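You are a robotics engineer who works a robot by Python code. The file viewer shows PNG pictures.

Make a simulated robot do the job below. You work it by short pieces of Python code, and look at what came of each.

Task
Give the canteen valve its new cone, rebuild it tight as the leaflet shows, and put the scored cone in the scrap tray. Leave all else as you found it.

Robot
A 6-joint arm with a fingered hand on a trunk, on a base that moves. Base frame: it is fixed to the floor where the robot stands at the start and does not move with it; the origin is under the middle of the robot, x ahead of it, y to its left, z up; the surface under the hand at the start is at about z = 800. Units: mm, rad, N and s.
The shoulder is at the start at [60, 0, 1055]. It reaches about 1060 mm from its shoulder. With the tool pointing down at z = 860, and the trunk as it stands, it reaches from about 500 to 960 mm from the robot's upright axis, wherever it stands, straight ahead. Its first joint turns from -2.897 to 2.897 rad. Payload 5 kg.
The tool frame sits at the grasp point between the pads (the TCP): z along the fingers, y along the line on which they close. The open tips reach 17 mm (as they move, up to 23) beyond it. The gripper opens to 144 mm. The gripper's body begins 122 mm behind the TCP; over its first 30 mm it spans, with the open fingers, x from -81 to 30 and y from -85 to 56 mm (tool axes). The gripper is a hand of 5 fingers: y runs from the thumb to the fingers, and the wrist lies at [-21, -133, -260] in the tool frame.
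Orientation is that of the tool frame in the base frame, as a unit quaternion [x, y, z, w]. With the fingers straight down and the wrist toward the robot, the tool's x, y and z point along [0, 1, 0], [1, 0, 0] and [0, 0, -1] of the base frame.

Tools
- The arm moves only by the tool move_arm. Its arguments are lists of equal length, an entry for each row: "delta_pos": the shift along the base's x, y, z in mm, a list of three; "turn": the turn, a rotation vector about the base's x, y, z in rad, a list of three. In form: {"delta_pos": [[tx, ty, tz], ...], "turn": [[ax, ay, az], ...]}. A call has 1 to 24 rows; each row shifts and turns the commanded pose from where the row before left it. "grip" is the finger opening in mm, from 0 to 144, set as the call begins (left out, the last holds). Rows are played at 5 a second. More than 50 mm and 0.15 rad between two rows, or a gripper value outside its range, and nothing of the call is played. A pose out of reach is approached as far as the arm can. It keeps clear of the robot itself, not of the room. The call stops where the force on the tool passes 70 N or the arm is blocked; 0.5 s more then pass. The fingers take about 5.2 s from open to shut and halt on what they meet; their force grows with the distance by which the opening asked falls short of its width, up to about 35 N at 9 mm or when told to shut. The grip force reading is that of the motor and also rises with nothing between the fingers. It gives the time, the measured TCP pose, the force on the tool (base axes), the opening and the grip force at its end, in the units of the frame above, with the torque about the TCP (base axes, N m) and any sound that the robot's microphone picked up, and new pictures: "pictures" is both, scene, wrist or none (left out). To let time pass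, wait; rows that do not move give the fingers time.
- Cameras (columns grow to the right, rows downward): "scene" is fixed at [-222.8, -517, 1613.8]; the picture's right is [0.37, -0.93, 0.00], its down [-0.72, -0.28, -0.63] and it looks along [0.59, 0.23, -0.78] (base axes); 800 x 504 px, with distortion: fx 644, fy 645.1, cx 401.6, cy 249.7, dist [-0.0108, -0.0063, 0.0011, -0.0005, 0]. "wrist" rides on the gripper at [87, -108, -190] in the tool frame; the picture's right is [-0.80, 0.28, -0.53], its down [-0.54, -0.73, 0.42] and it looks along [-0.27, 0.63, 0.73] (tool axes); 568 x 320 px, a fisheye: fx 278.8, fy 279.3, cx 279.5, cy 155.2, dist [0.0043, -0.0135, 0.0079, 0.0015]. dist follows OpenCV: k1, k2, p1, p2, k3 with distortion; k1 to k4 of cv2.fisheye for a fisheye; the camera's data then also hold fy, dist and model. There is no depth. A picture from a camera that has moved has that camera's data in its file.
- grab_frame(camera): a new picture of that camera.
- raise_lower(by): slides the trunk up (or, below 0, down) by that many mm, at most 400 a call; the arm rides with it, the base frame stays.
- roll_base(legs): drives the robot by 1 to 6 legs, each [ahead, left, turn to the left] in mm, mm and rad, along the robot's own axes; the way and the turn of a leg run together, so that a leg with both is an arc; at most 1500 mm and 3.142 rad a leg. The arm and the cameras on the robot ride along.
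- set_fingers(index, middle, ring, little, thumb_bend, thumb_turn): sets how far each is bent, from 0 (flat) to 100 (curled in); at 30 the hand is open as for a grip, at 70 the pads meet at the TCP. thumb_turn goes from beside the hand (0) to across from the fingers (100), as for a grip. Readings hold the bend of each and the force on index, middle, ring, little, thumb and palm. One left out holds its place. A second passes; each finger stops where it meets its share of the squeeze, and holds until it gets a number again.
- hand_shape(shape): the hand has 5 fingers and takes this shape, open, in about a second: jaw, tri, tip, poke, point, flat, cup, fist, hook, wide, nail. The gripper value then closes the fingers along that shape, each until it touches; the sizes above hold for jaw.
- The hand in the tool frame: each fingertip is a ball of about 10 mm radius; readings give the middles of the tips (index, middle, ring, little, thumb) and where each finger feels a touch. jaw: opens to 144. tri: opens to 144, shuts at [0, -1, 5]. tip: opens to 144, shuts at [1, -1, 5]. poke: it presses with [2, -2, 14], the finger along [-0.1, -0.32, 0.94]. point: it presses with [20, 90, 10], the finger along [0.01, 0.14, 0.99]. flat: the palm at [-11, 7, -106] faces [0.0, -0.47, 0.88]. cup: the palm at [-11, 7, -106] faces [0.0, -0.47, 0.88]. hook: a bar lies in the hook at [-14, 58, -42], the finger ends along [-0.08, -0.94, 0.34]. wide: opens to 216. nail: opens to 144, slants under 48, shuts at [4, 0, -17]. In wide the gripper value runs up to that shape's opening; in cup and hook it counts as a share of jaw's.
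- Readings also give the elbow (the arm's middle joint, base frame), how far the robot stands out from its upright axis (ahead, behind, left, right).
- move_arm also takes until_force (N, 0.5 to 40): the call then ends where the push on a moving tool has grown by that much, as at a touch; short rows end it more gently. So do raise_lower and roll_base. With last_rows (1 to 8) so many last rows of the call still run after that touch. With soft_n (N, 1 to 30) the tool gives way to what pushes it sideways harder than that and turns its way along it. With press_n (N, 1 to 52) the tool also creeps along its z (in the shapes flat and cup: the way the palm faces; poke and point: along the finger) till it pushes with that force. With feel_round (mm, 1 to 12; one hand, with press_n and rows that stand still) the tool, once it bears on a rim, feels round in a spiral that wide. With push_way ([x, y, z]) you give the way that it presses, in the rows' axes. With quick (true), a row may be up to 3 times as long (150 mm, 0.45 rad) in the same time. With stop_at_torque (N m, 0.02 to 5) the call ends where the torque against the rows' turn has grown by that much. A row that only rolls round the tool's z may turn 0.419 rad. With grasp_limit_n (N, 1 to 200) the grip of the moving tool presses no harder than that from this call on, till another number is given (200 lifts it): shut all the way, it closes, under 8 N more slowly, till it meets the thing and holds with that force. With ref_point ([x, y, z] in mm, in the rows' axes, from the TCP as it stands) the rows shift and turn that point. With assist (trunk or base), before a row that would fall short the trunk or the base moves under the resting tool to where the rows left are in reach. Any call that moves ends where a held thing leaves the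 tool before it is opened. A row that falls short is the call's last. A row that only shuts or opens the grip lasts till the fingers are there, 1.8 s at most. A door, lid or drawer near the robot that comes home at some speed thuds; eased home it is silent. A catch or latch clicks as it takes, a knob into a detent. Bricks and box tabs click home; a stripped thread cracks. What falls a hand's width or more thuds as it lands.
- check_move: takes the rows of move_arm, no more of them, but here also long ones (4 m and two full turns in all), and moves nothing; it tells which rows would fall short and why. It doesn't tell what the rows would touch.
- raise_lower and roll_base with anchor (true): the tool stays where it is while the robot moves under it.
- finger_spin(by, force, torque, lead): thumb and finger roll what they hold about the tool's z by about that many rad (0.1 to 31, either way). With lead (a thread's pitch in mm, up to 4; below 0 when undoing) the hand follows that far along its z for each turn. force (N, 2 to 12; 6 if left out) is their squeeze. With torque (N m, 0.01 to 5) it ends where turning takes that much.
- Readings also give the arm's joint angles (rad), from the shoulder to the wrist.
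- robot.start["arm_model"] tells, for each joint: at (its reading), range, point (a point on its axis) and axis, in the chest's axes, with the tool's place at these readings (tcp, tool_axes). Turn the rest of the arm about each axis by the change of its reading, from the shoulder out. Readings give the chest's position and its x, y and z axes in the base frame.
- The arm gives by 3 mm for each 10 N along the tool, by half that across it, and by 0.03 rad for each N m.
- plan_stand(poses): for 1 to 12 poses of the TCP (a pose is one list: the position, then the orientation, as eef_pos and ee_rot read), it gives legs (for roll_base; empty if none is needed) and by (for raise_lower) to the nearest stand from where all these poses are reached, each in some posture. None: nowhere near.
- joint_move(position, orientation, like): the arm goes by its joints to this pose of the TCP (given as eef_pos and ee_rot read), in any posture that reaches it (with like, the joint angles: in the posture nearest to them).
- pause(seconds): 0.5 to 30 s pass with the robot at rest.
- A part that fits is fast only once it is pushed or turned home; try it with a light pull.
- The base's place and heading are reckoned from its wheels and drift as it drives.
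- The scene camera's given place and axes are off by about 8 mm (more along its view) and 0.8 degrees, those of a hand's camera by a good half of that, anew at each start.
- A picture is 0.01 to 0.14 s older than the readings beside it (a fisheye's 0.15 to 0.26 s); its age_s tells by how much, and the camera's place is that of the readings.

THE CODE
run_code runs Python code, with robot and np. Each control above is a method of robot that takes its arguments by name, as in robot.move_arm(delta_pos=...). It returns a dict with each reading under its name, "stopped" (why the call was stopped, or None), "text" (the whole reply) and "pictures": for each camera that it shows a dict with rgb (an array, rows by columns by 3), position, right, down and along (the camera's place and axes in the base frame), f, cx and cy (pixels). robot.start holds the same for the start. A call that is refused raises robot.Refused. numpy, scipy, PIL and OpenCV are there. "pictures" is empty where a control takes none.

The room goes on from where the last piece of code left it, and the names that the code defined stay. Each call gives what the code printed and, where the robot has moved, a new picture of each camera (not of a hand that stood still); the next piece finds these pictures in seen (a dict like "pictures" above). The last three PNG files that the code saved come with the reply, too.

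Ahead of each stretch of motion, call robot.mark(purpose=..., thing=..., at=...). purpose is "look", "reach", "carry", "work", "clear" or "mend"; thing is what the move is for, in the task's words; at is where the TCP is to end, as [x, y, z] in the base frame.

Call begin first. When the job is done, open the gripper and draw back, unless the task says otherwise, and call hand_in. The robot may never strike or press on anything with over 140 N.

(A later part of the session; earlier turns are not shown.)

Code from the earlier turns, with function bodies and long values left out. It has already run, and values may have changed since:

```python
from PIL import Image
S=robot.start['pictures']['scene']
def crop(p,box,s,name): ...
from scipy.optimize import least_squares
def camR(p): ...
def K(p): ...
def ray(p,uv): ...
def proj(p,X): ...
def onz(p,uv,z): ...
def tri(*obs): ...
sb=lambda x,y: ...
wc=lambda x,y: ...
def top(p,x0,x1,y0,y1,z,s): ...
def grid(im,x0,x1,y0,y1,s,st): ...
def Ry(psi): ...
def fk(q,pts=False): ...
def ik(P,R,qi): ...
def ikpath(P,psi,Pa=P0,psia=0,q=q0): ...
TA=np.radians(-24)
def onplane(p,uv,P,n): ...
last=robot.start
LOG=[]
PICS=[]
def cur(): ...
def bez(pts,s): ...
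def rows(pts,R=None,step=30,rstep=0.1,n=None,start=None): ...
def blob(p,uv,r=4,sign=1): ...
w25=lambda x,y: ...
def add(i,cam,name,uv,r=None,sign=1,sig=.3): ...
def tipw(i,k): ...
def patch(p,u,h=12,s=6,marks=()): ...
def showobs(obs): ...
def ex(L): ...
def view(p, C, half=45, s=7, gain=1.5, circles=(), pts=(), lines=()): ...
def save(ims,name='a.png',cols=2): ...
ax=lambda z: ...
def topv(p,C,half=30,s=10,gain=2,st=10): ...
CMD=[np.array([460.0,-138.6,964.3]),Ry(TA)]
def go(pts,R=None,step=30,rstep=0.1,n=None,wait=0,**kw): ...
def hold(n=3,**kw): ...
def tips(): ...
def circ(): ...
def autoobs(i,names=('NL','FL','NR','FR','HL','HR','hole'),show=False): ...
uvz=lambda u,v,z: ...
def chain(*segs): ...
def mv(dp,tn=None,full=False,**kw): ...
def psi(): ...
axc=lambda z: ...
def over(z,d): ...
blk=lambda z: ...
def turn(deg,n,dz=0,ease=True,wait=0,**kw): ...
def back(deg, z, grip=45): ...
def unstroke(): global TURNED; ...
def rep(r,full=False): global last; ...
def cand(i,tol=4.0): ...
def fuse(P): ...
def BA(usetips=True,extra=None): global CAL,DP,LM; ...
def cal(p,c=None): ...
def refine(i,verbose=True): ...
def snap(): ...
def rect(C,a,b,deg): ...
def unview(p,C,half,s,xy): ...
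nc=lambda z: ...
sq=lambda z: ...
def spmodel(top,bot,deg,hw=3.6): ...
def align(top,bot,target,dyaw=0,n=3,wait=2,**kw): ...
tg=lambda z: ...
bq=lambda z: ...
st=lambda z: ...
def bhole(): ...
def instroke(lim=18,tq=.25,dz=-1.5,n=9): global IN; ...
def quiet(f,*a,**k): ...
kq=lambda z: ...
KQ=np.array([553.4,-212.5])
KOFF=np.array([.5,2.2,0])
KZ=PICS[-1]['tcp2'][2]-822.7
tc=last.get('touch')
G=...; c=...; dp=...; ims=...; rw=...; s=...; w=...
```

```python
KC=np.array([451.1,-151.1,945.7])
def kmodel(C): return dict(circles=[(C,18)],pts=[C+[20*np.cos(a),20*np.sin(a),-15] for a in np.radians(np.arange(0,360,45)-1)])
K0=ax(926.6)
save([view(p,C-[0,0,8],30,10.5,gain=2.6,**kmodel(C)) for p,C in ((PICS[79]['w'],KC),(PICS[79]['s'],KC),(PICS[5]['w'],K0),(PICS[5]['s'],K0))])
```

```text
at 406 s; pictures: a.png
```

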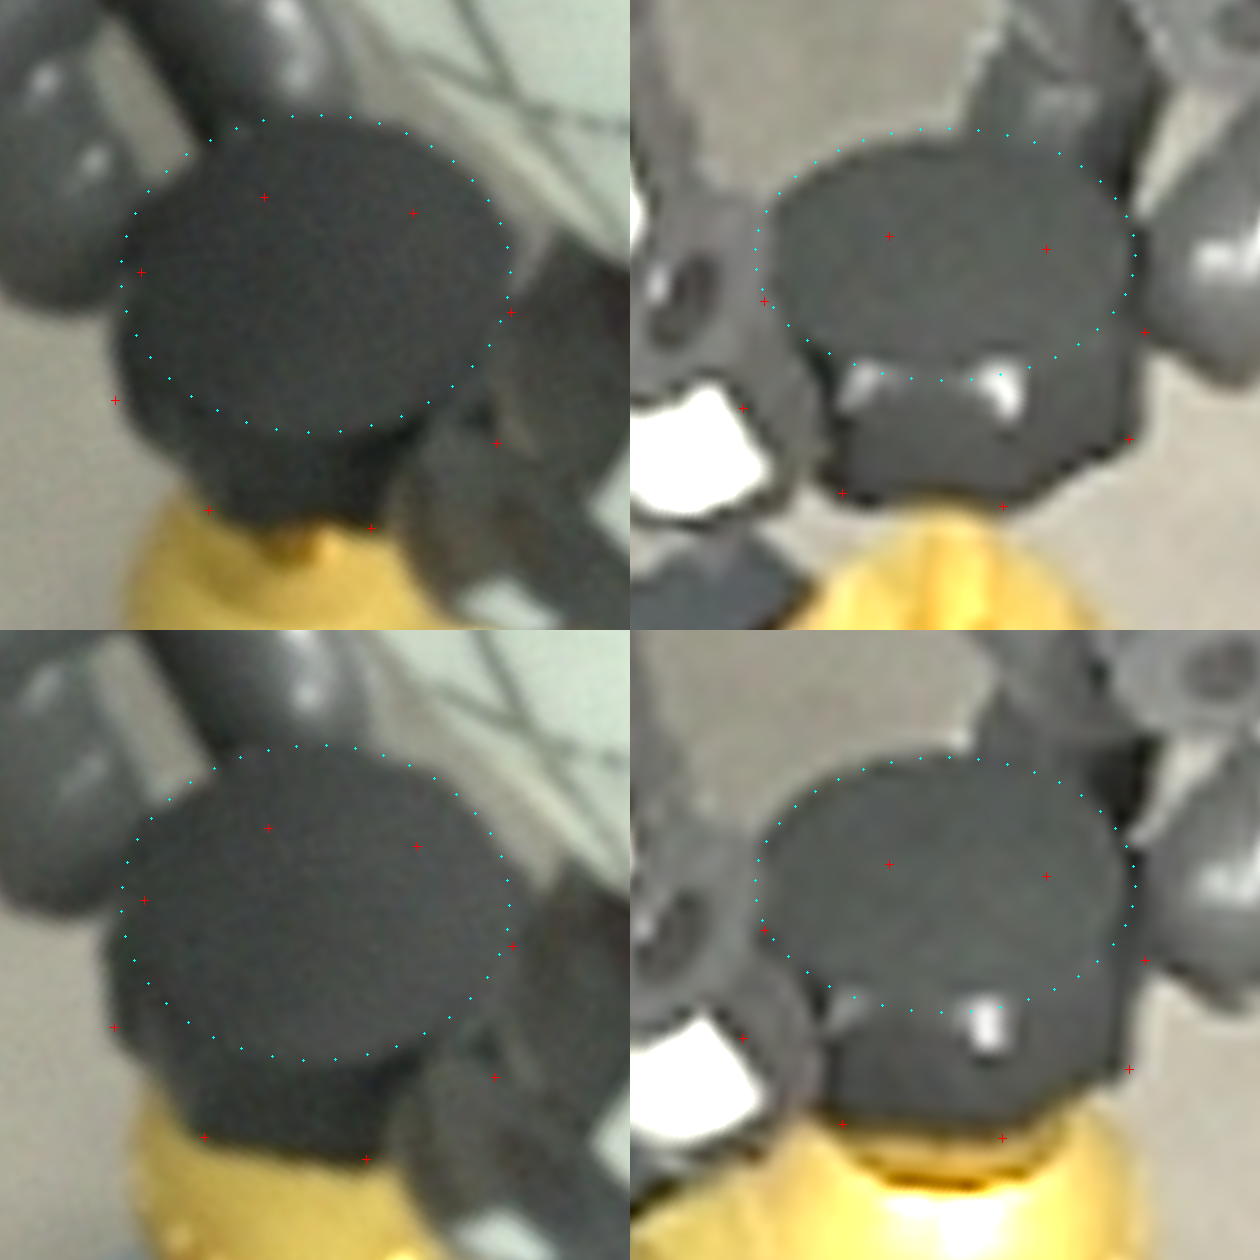

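```python
from scipy.ndimage import gaussian_filter
def stretch(im,lo,hi): return np.clip((im.astype(float)-lo)/(hi-lo)*255,0,255).astype(np.uint8)
# average several stills to cut the grain
ws=[robot.grab_frame(camera='wrist')['pictures']['wrist']['rgb'].astype(float) for _ in range(6)]
ss=[robot.grab_frame(camera='scene')['pictures']['scene']['rgb'].astype(float) for _ in range(6)]
print(np.std(ws,0).mean(),np.std(ss,0).mean())
wa=dict(PICS[79]['w']);wa['rgb']=np.mean(ws,0);sa=dict(PICS[79]['s']);sa['rgb']=np.mean(ss,0)
save([stretch(view(p,C-[0,0,8],30,10.5,gain=2.6,circles=[(C,18)]),25,115) for p,C in ((wa,KC),(sa,KC),(PICS[5]['w'],K0),(PICS[5]['s'],K0))])
```

```text
3.1298842424195032 0.6905461179083136
at 406 s; pictures: a.png
```

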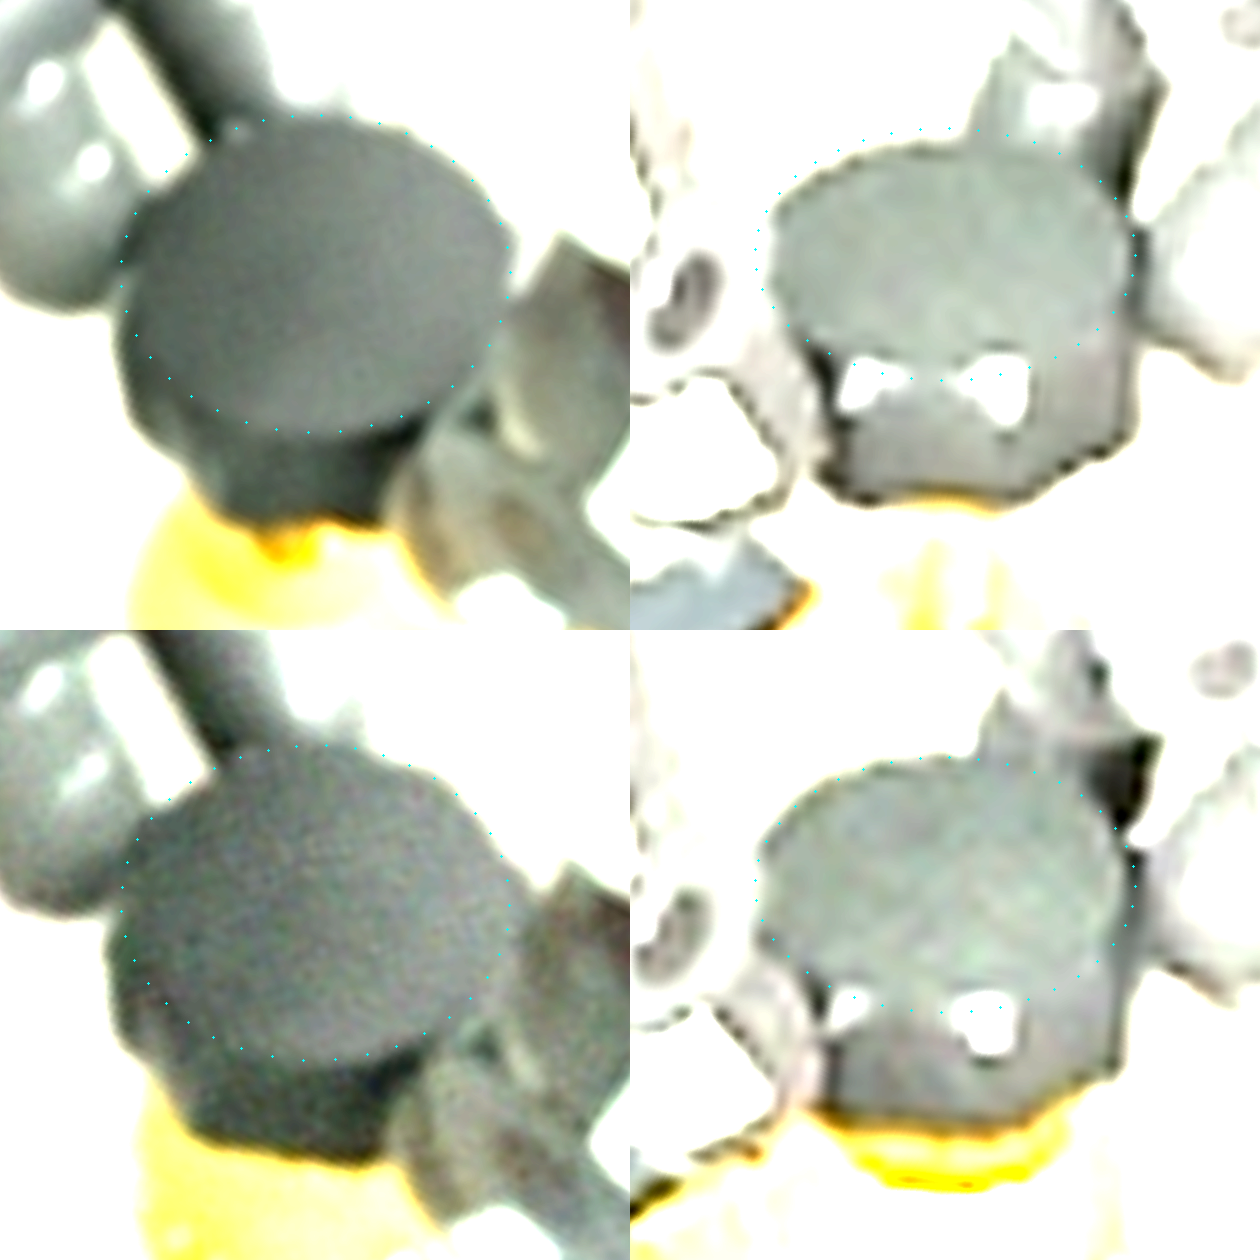

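```python
def fitdisc(sets,C0,half,s_):
    R_=[[ray(*unview(p,C0-[0,0,8],half,s_,xy)) for xy in pts] for p,pts in sets]
    def f(x):
        C=C0+x[:3];n=np.array([x[3],x[4],1.]);r=[]
        for rs in R_:
            for o,d in rs:
                X=o+d*((C-o)@n)/(d@n);r.append(np.linalg.norm(X-C)-x[5])
        return np.r_[r,(x[5]-17.8)*3]
    sol=least_squares(f,[0,0,0,0,0,18.]);x=sol.x;sd=np.sqrt(np.diag(np.linalg.inv(sol.jac.T@sol.jac)))*np.std(sol.fun)
    print((C0+x[:3]).round(2),'tilt deg',np.degrees(x[3:5]).round(1),'r',x[5].round(2),'rms',np.std(sol.fun).round(2),sd[:3].round(2),np.degrees(sd[3:5]).round(1));return C0+x[:3],np.array([x[3],x[4],1.])
C1,n1=fitdisc([(wa,[(200,168),(260,132),(320,121),(385,127),(450,158),(495,215),(507,260),(490,340),(440,395),(380,425),(315,437),(250,428),(190,400),(145,350),(132,300),(150,225)]),
 (sa,[(775,212),(800,185),(850,158),(900,146),(960,142),(1020,148),(1080,175),(1118,215),(1130,255),(1050,350),(940,368),(850,355),(805,330)])],KC,30,10.5)
C5,n5=fitdisc([(PICS[5]['w'],[(213,143),(270,120),(325,116),(395,135),(480,205),(495,330),(450,390),(385,425),(320,437),(250,425),(190,392),(145,340),(130,280)]),
 (PICS[5]['s'],[(762,215),(790,178),(840,145),(900,128),(965,122),(1030,138),(1085,168),(1115,210),(1123,250),(930,372),(810,337),(765,290)])],K0,30,10.5)
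print('hub bottom',C1-22.7*n1/np.linalg.norm(n1),C5-22.7*n5/np.linalg.norm(n5))
```

```text
[ 450.7  -150.88  945.59] tilt deg [3.2 2.6] r 17.66 rms 0.33 [0.13 0.09 0.13] [0.5 0.4]
[ 452.07 -149.3   927.27] tilt deg [-1.1  1.7] r 17.57 rms 0.31 [0.14 0.1  0.15] [0.5 0.6]
hub bottom [ 449.428 -151.899  922.949] [ 452.499 -149.958  904.586]
at 406 s; pictures: none, as the robot has not moved
```

```python
bot=np.array([449.4,-151.8,923.]);top=bot+22.7*np.array([np.radians(3.7),np.radians(1.7),1])
align(top,bot,st(920.3),0,wait=3)
w,s=snap()
def avg(cam,n=6):
    p=dict(PICS[-1][cam[0]]);p['rgb']=np.mean([robot.grab_frame(camera=cam)['pictures'][cam]['rgb'].astype(float) for _ in range(n)],0);return p
P9=PICS[79];kb=P9['Rt'].inv().apply(bot-P9['tcp2']);kt=P9['Rt'].inv().apply(top-P9['tcp2'])
def knobnow():
    P=PICS[-1];a,b=P['tcp2']+P['Rt'].apply(kt),P['tcp2']+P['Rt'].apply(kb);print('knob top',a.round(1),'socket',b.round(1));return a,b
a,b=knobnow();KC=st(a[2])
save([stretch(view(p,KC-[0,0,14],33,10,gain=2.6,circles=[(KC,18),(st(918),4)]),20,200) for p in (avg('wrist'),s)])
```

```text
t 407.1 pos [452.9, -151.3, 940.7] ypr [-24.1  -2.7   3.2] F [-0.1, -1.3, 0.8] T [-0.02, -0.01, 0.01] w 31.1 ff [11.3, 10.0, 22.2] stop None {'mean force': [0.15, 0.1, -0.43], 'touch': [[8.5, 18.5, 6.7], [-8.9, 18.5, 4.8], None, None, [-1.5, -19.7, 4.0]]}
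   cmd [ 452.7 -149.2  941.2] -24.1
pic 80
pic 80 ['NL', 'FL', 'HL', 'HR', 'hole', 'NR'] cost 1.1 tcp [ 452.5 -150.5  941.3] refined [ 452.9 -150.   941.5]
knob top [ 453.1 -151.1  943.6] socket [ 453.2 -151.2  920.8]
at 407 s; pictures: scene, wrist, a.png
```

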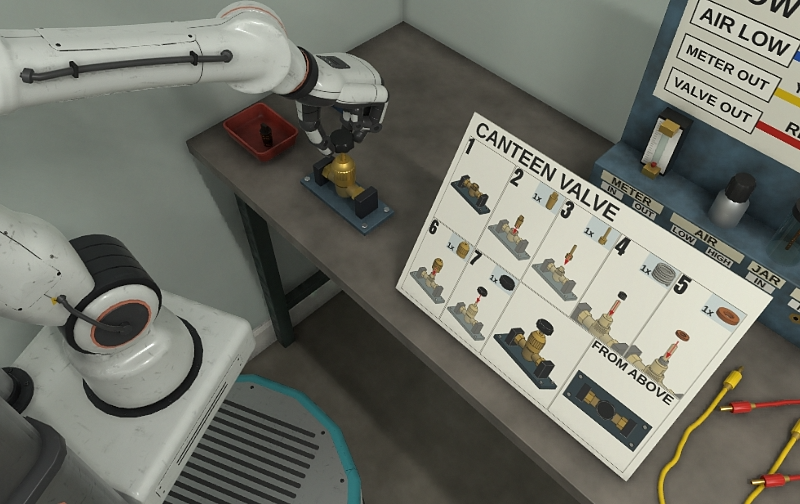

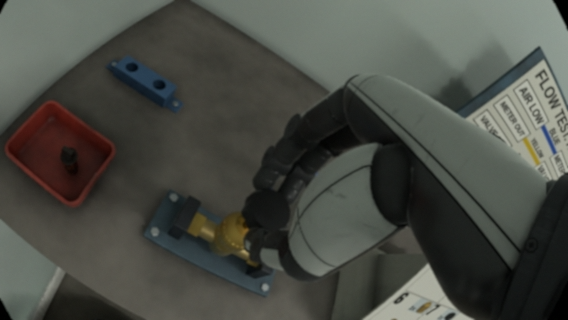

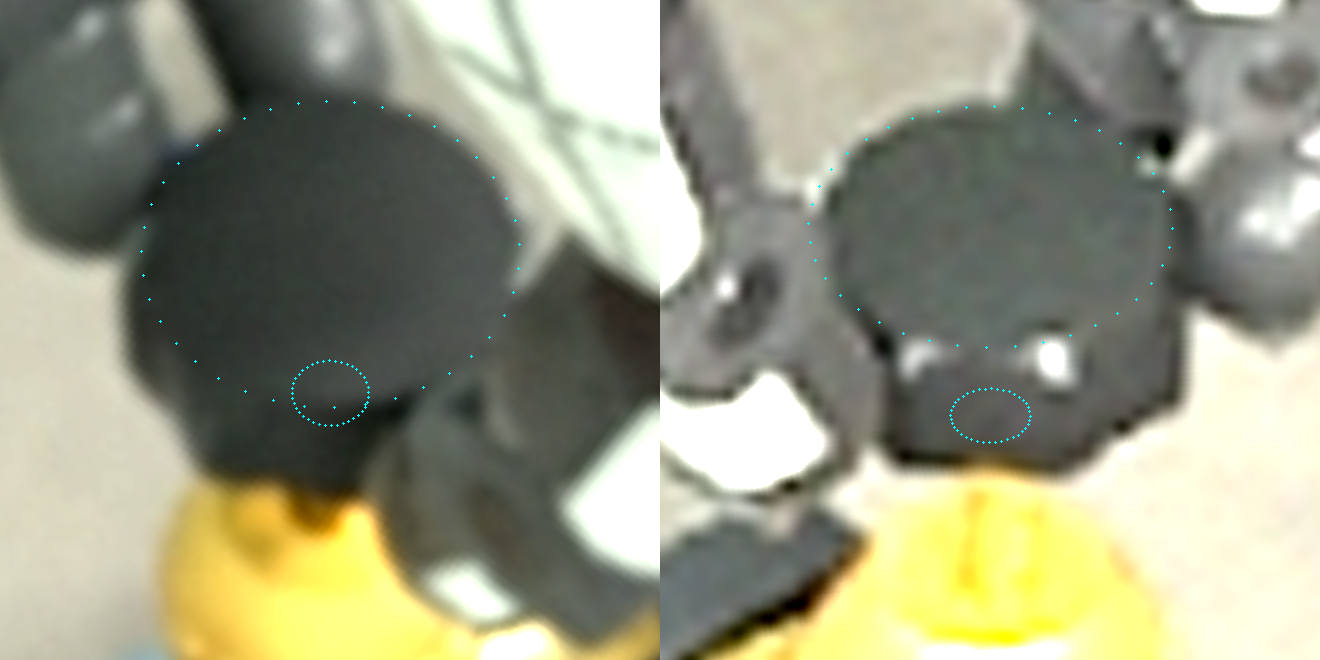

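```python
mv([[-.3,.5,-1]]+[[0,0,-1.2]]*15,until_force=4);hold(3)
w,s=snap();a,b=knobnow();KC=st(a[2])
save([stretch(view(p,KC-[0,0,14],33,10,gain=2.6,circles=[(KC,18)]),20,200) for p in (w,s)])
```

```text
t 411.0 pos [451.6, -149.1, 925.0] ypr [-24.1  -2.6   3.1] F [-2.0, 0.3, 1.3] T [-0.02, 0.12, 0.06] w 29.4 ff [12.3, 9.7, 22.4] stop stopped in row 16: the force on the tool changed by as much as was asked; the commanded pose now lies on the row's line, as far along as the tool got {'touch': [[8.9, 17.8, 6.5], [-8.0, 17.8, 5.5], None, None, [-1.1, -20.4, 3.9]], 'heard': 'snap'}
   cmd [ 452.4 -148.7  925. ] -24.1
t 412.3 pos [451.6, -150.4, 924.7] ypr [-24.1  -2.3   3. ] F [-1.9, 0.9, 0.9] T [0.03, 0.12, 0.02] w 30.5 ff [12.6, 9.3, 22.8] stop None {'mean force': [-1.06, 0.19, 0.86], 'touch': [[8.6, 17.4, 4.9], [-8.2, 18.6, 5.5], None, None, [0.5, -21.3, 4.3]]}
   cmd [ 452.4 -148.7  925. ] -24.1
pic 81
pic 81 ['NL', 'HL', 'HR', 'hole', 'NR', 'FL'] cost 1.4 tcp [ 451.7 -149.8  924.7] refined [ 451.4 -149.5  925. ]
knob top [ 451.6 -150.6  927.1] socket [ 451.6 -150.6  904.3]
at 412 s; pictures: scene, wrist, a.png
```

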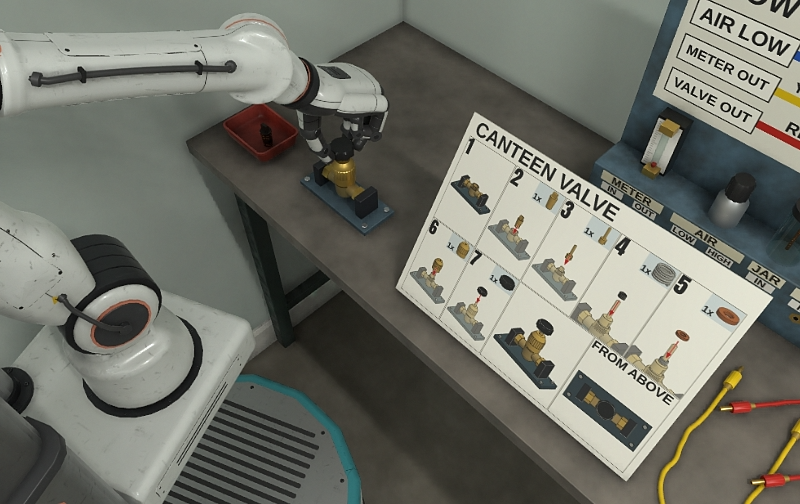

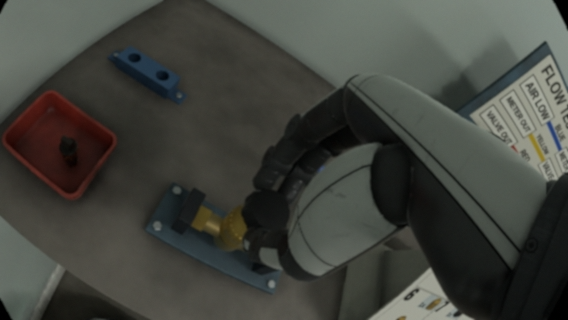

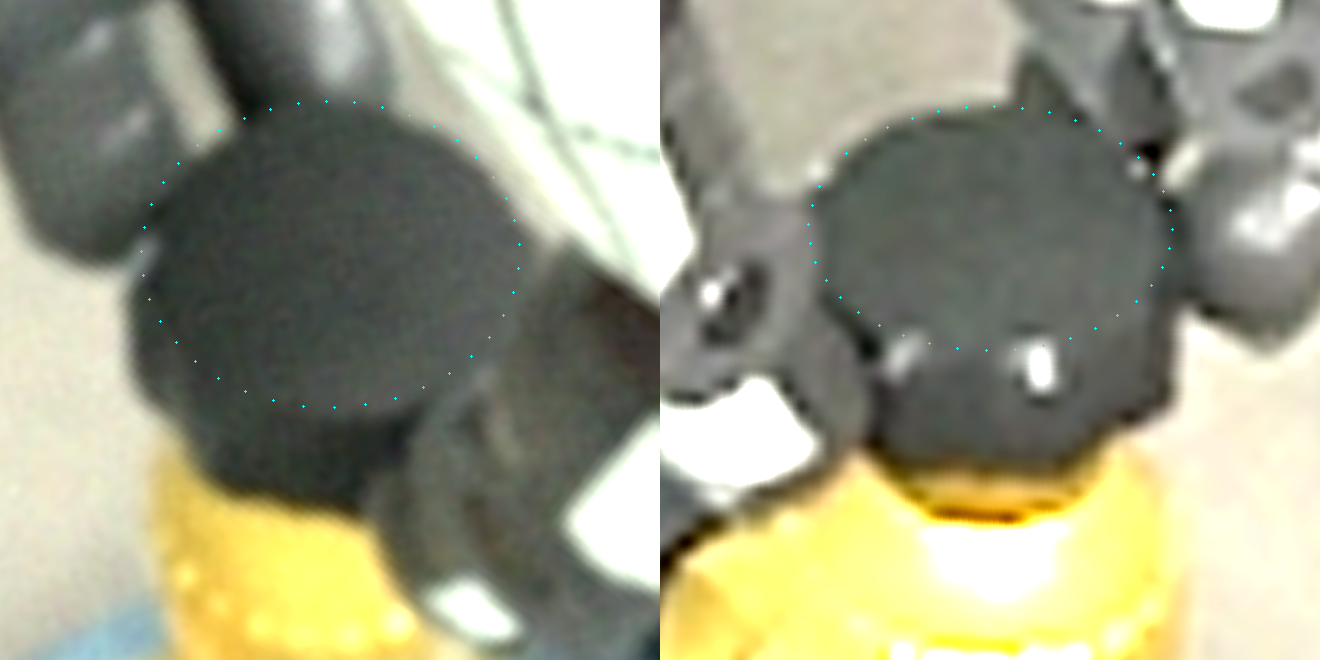

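```python
robot.mark(purpose='work',thing='press the knob home and try it with a light pull',at=CMD[0].tolist())
mv([[0,0,-1.5],[0,0,-1.5]]+[[0,0,0]]*2)
mv([[0,0,2.2],[0,0,1.8],[0,0,1.0]]+[[0,0,0]]*3)
w,s=snap();knobnow()
```

```text
t 413.2 pos [451.6, -150.3, 924.2] ypr [-24.1  -2.6   3.1] F [-2.2, 0.1, 6.5] T [0.01, 0.12, 0.01] w 30.4 ff [13.3, 9.8, 23.8] stop None {'mean force': [-1.45, 0.54, 6.36], 'touch': [[8.4, 18.1, 4.8], [-8.2, 17.7, 5.3], None, None, [0.3, -21.6, 3.9]]}
   cmd [ 452.4 -148.7  922. ] -24.1
t 414.5 pos [450.5, -149.7, 926.2] ypr [-24.1  -2.5   3. ] F [-1.2, -0.9, -2.1] T [0.01, 0.04, 0.0] w 30.2 ff [12.6, 9.6, 22.1] stop None {'mean force': [-0.83, 0.14, -2.98], 'touch': [[9.4, 18.0, 6.0], [-8.0, 18.3, 5.7], None, None, [-0.9, -20.5, 3.4]]}
   cmd [ 452.4 -148.7  927. ] -24.1
pic 82
pic 82 ['NL', 'FL', 'HL', 'HR', 'hole', 'NR'] cost 0.8 tcp [ 451.7 -149.8  926.4] refined [ 451.5 -149.6  926.1]
knob top [ 451.6 -150.7  928.2] socket [ 451.7 -150.8  905.4]
at 415 s; pictures: scene, wrist
```

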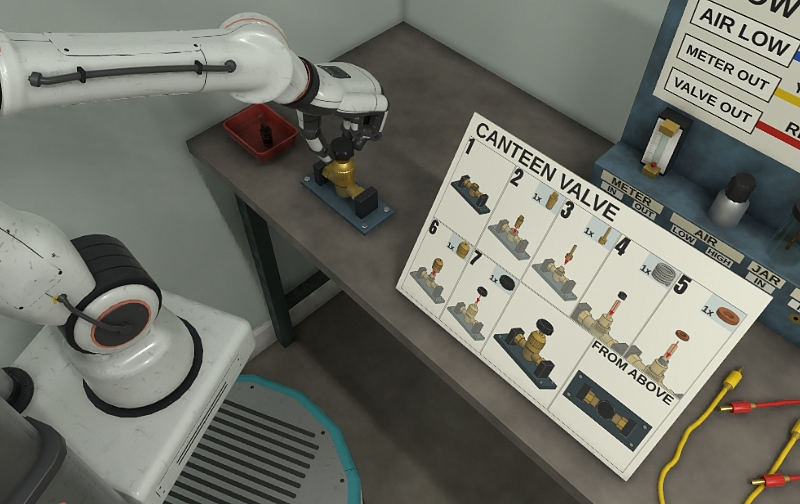

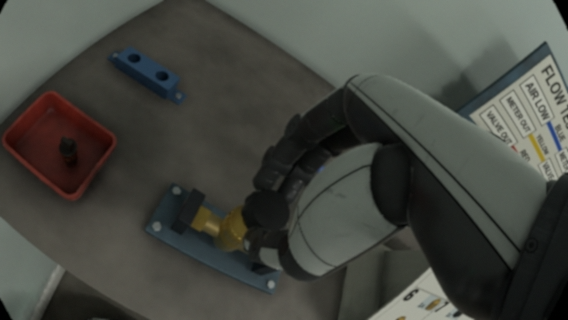

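```python
E=np.array([465,-135,1050.])
robot.mark(purpose='clear',thing='the rebuilt valve',at=E.tolist())
mv([[0,0,-2]]+[[0,0,0]]*3,grip=58)
pts=[CMD[0]+[0,0,70],E];t=robot.check_move(**rows(pts,Ry(TA),22,start=tuple(CMD)))['text'];print(t)
if t.startswith('every'): go(pts,Ry(TA),22,wait=3,grip=110)
w,s=snap()
save([view(p,ax(875),80,4) for p in (s,S)]+[view(p,[580,10,820],160,2) for p in (s,S)])
d=np.abs(s['rgb'].astype(float)-PICS[1]['s']['rgb'].astype(float)).max(2);Image.fromarray(np.clip(d*4,0,255).astype(np.uint8)).resize((1200,756)).save('b.png')
print([(l['clock'],l['heard']) for l in LOG if l.get('heard')])
```

```text
t 415.8 pos [452.7, -149.1, 924.9] ypr [-24.   -2.6   3.1] F [-0.4, 0.9, 0.4] T [-0.02, -0.01, 0.01] w 56.1 ff [0.0, 0.1, 0.0] stop None {'mean force': [-0.2, 0.39, 0.44]}
   cmd [ 452.4 -148.7  925. ] -24.1
every row is in reach
fingertips at the last pose, as now bent (base frame): [[506.0, -140.0, 1043.0], [496.0, -162.0, 1043.0], [442.0, -164.0, 1133.0], [434.0, -179.0, 1141.0], [428.0, -119.0, 1046.0]]
t 418.1 pos [464.1, -134.4, 1048.6] ypr [-24.1  -0.1   0.2] F [-0.5, -0.6, 0.3] T [-0.02, 0.0, 0.0] w 111.1 ff [0.0, 0.0, 0.0] stop None {'mean force': [0.15, -0.11, 0.03]}
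   cmd [ 465. -135. 1050.] -24.0
pic 83
pic 83 ['NL', 'FL', 'HL', 'HR', 'hole'] cost 1.1 tcp [ 464.7 -134.3 1048.7] refined [ 464.8 -134.8 1048.9]
[(12.4, 'pop'), (411.0, 'snap')]
at 418 s; pictures: scene, wrist, a.png, b.png
```

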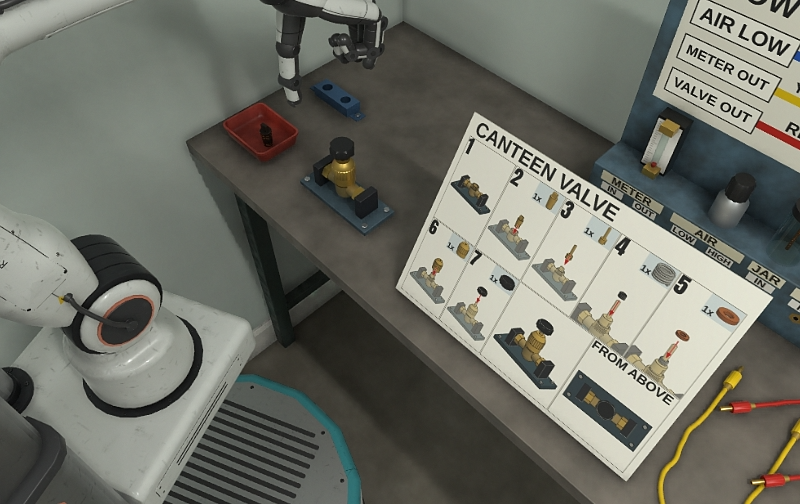

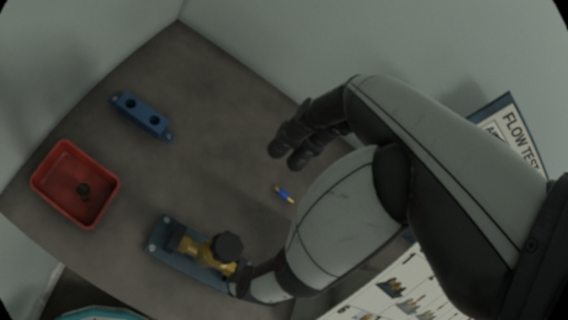

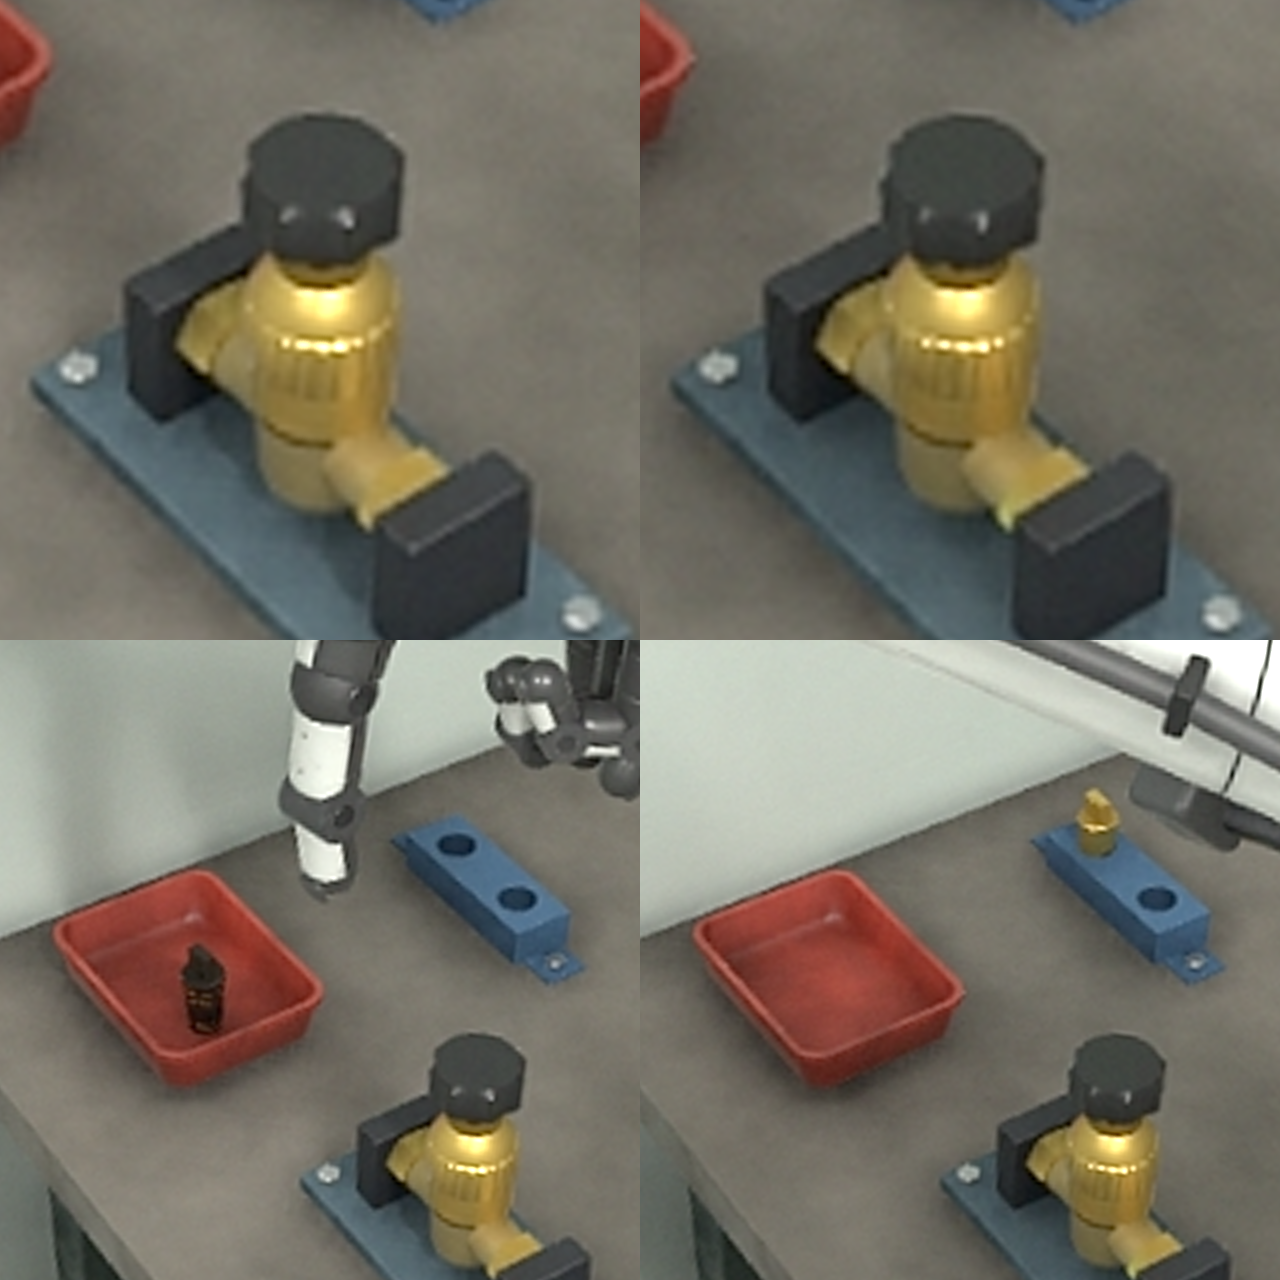

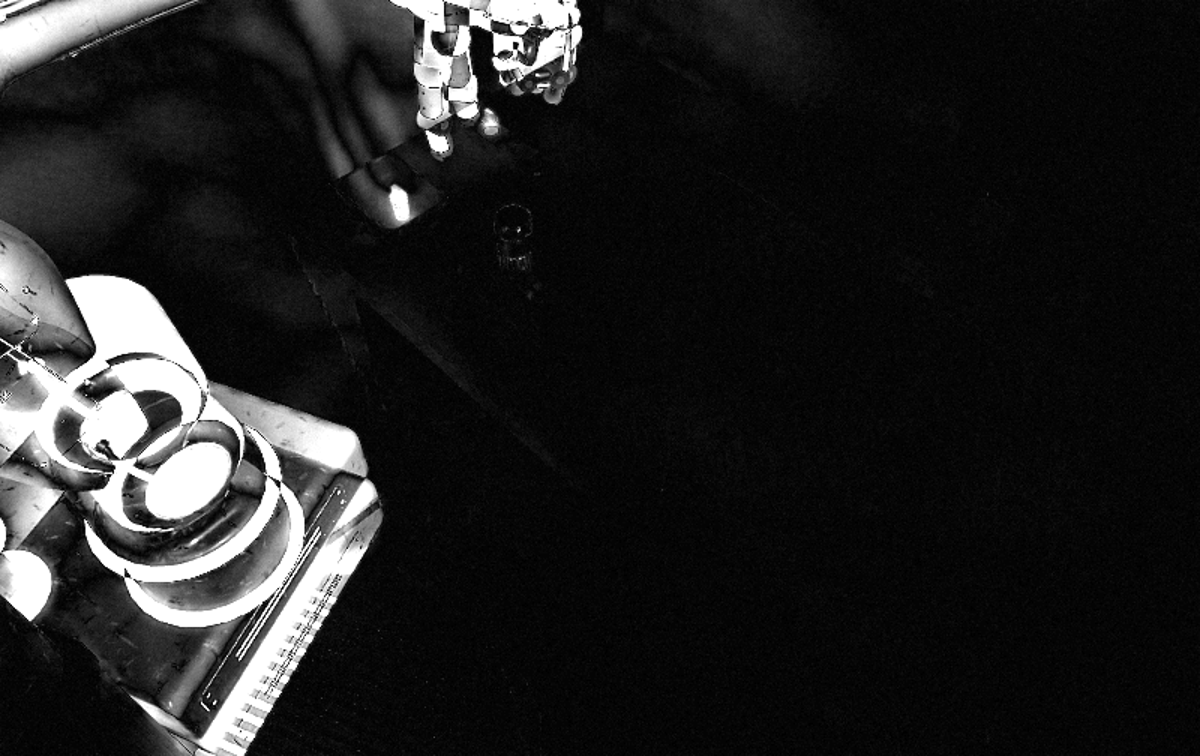

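Request:
hand_in()

```text
Handed in.
```

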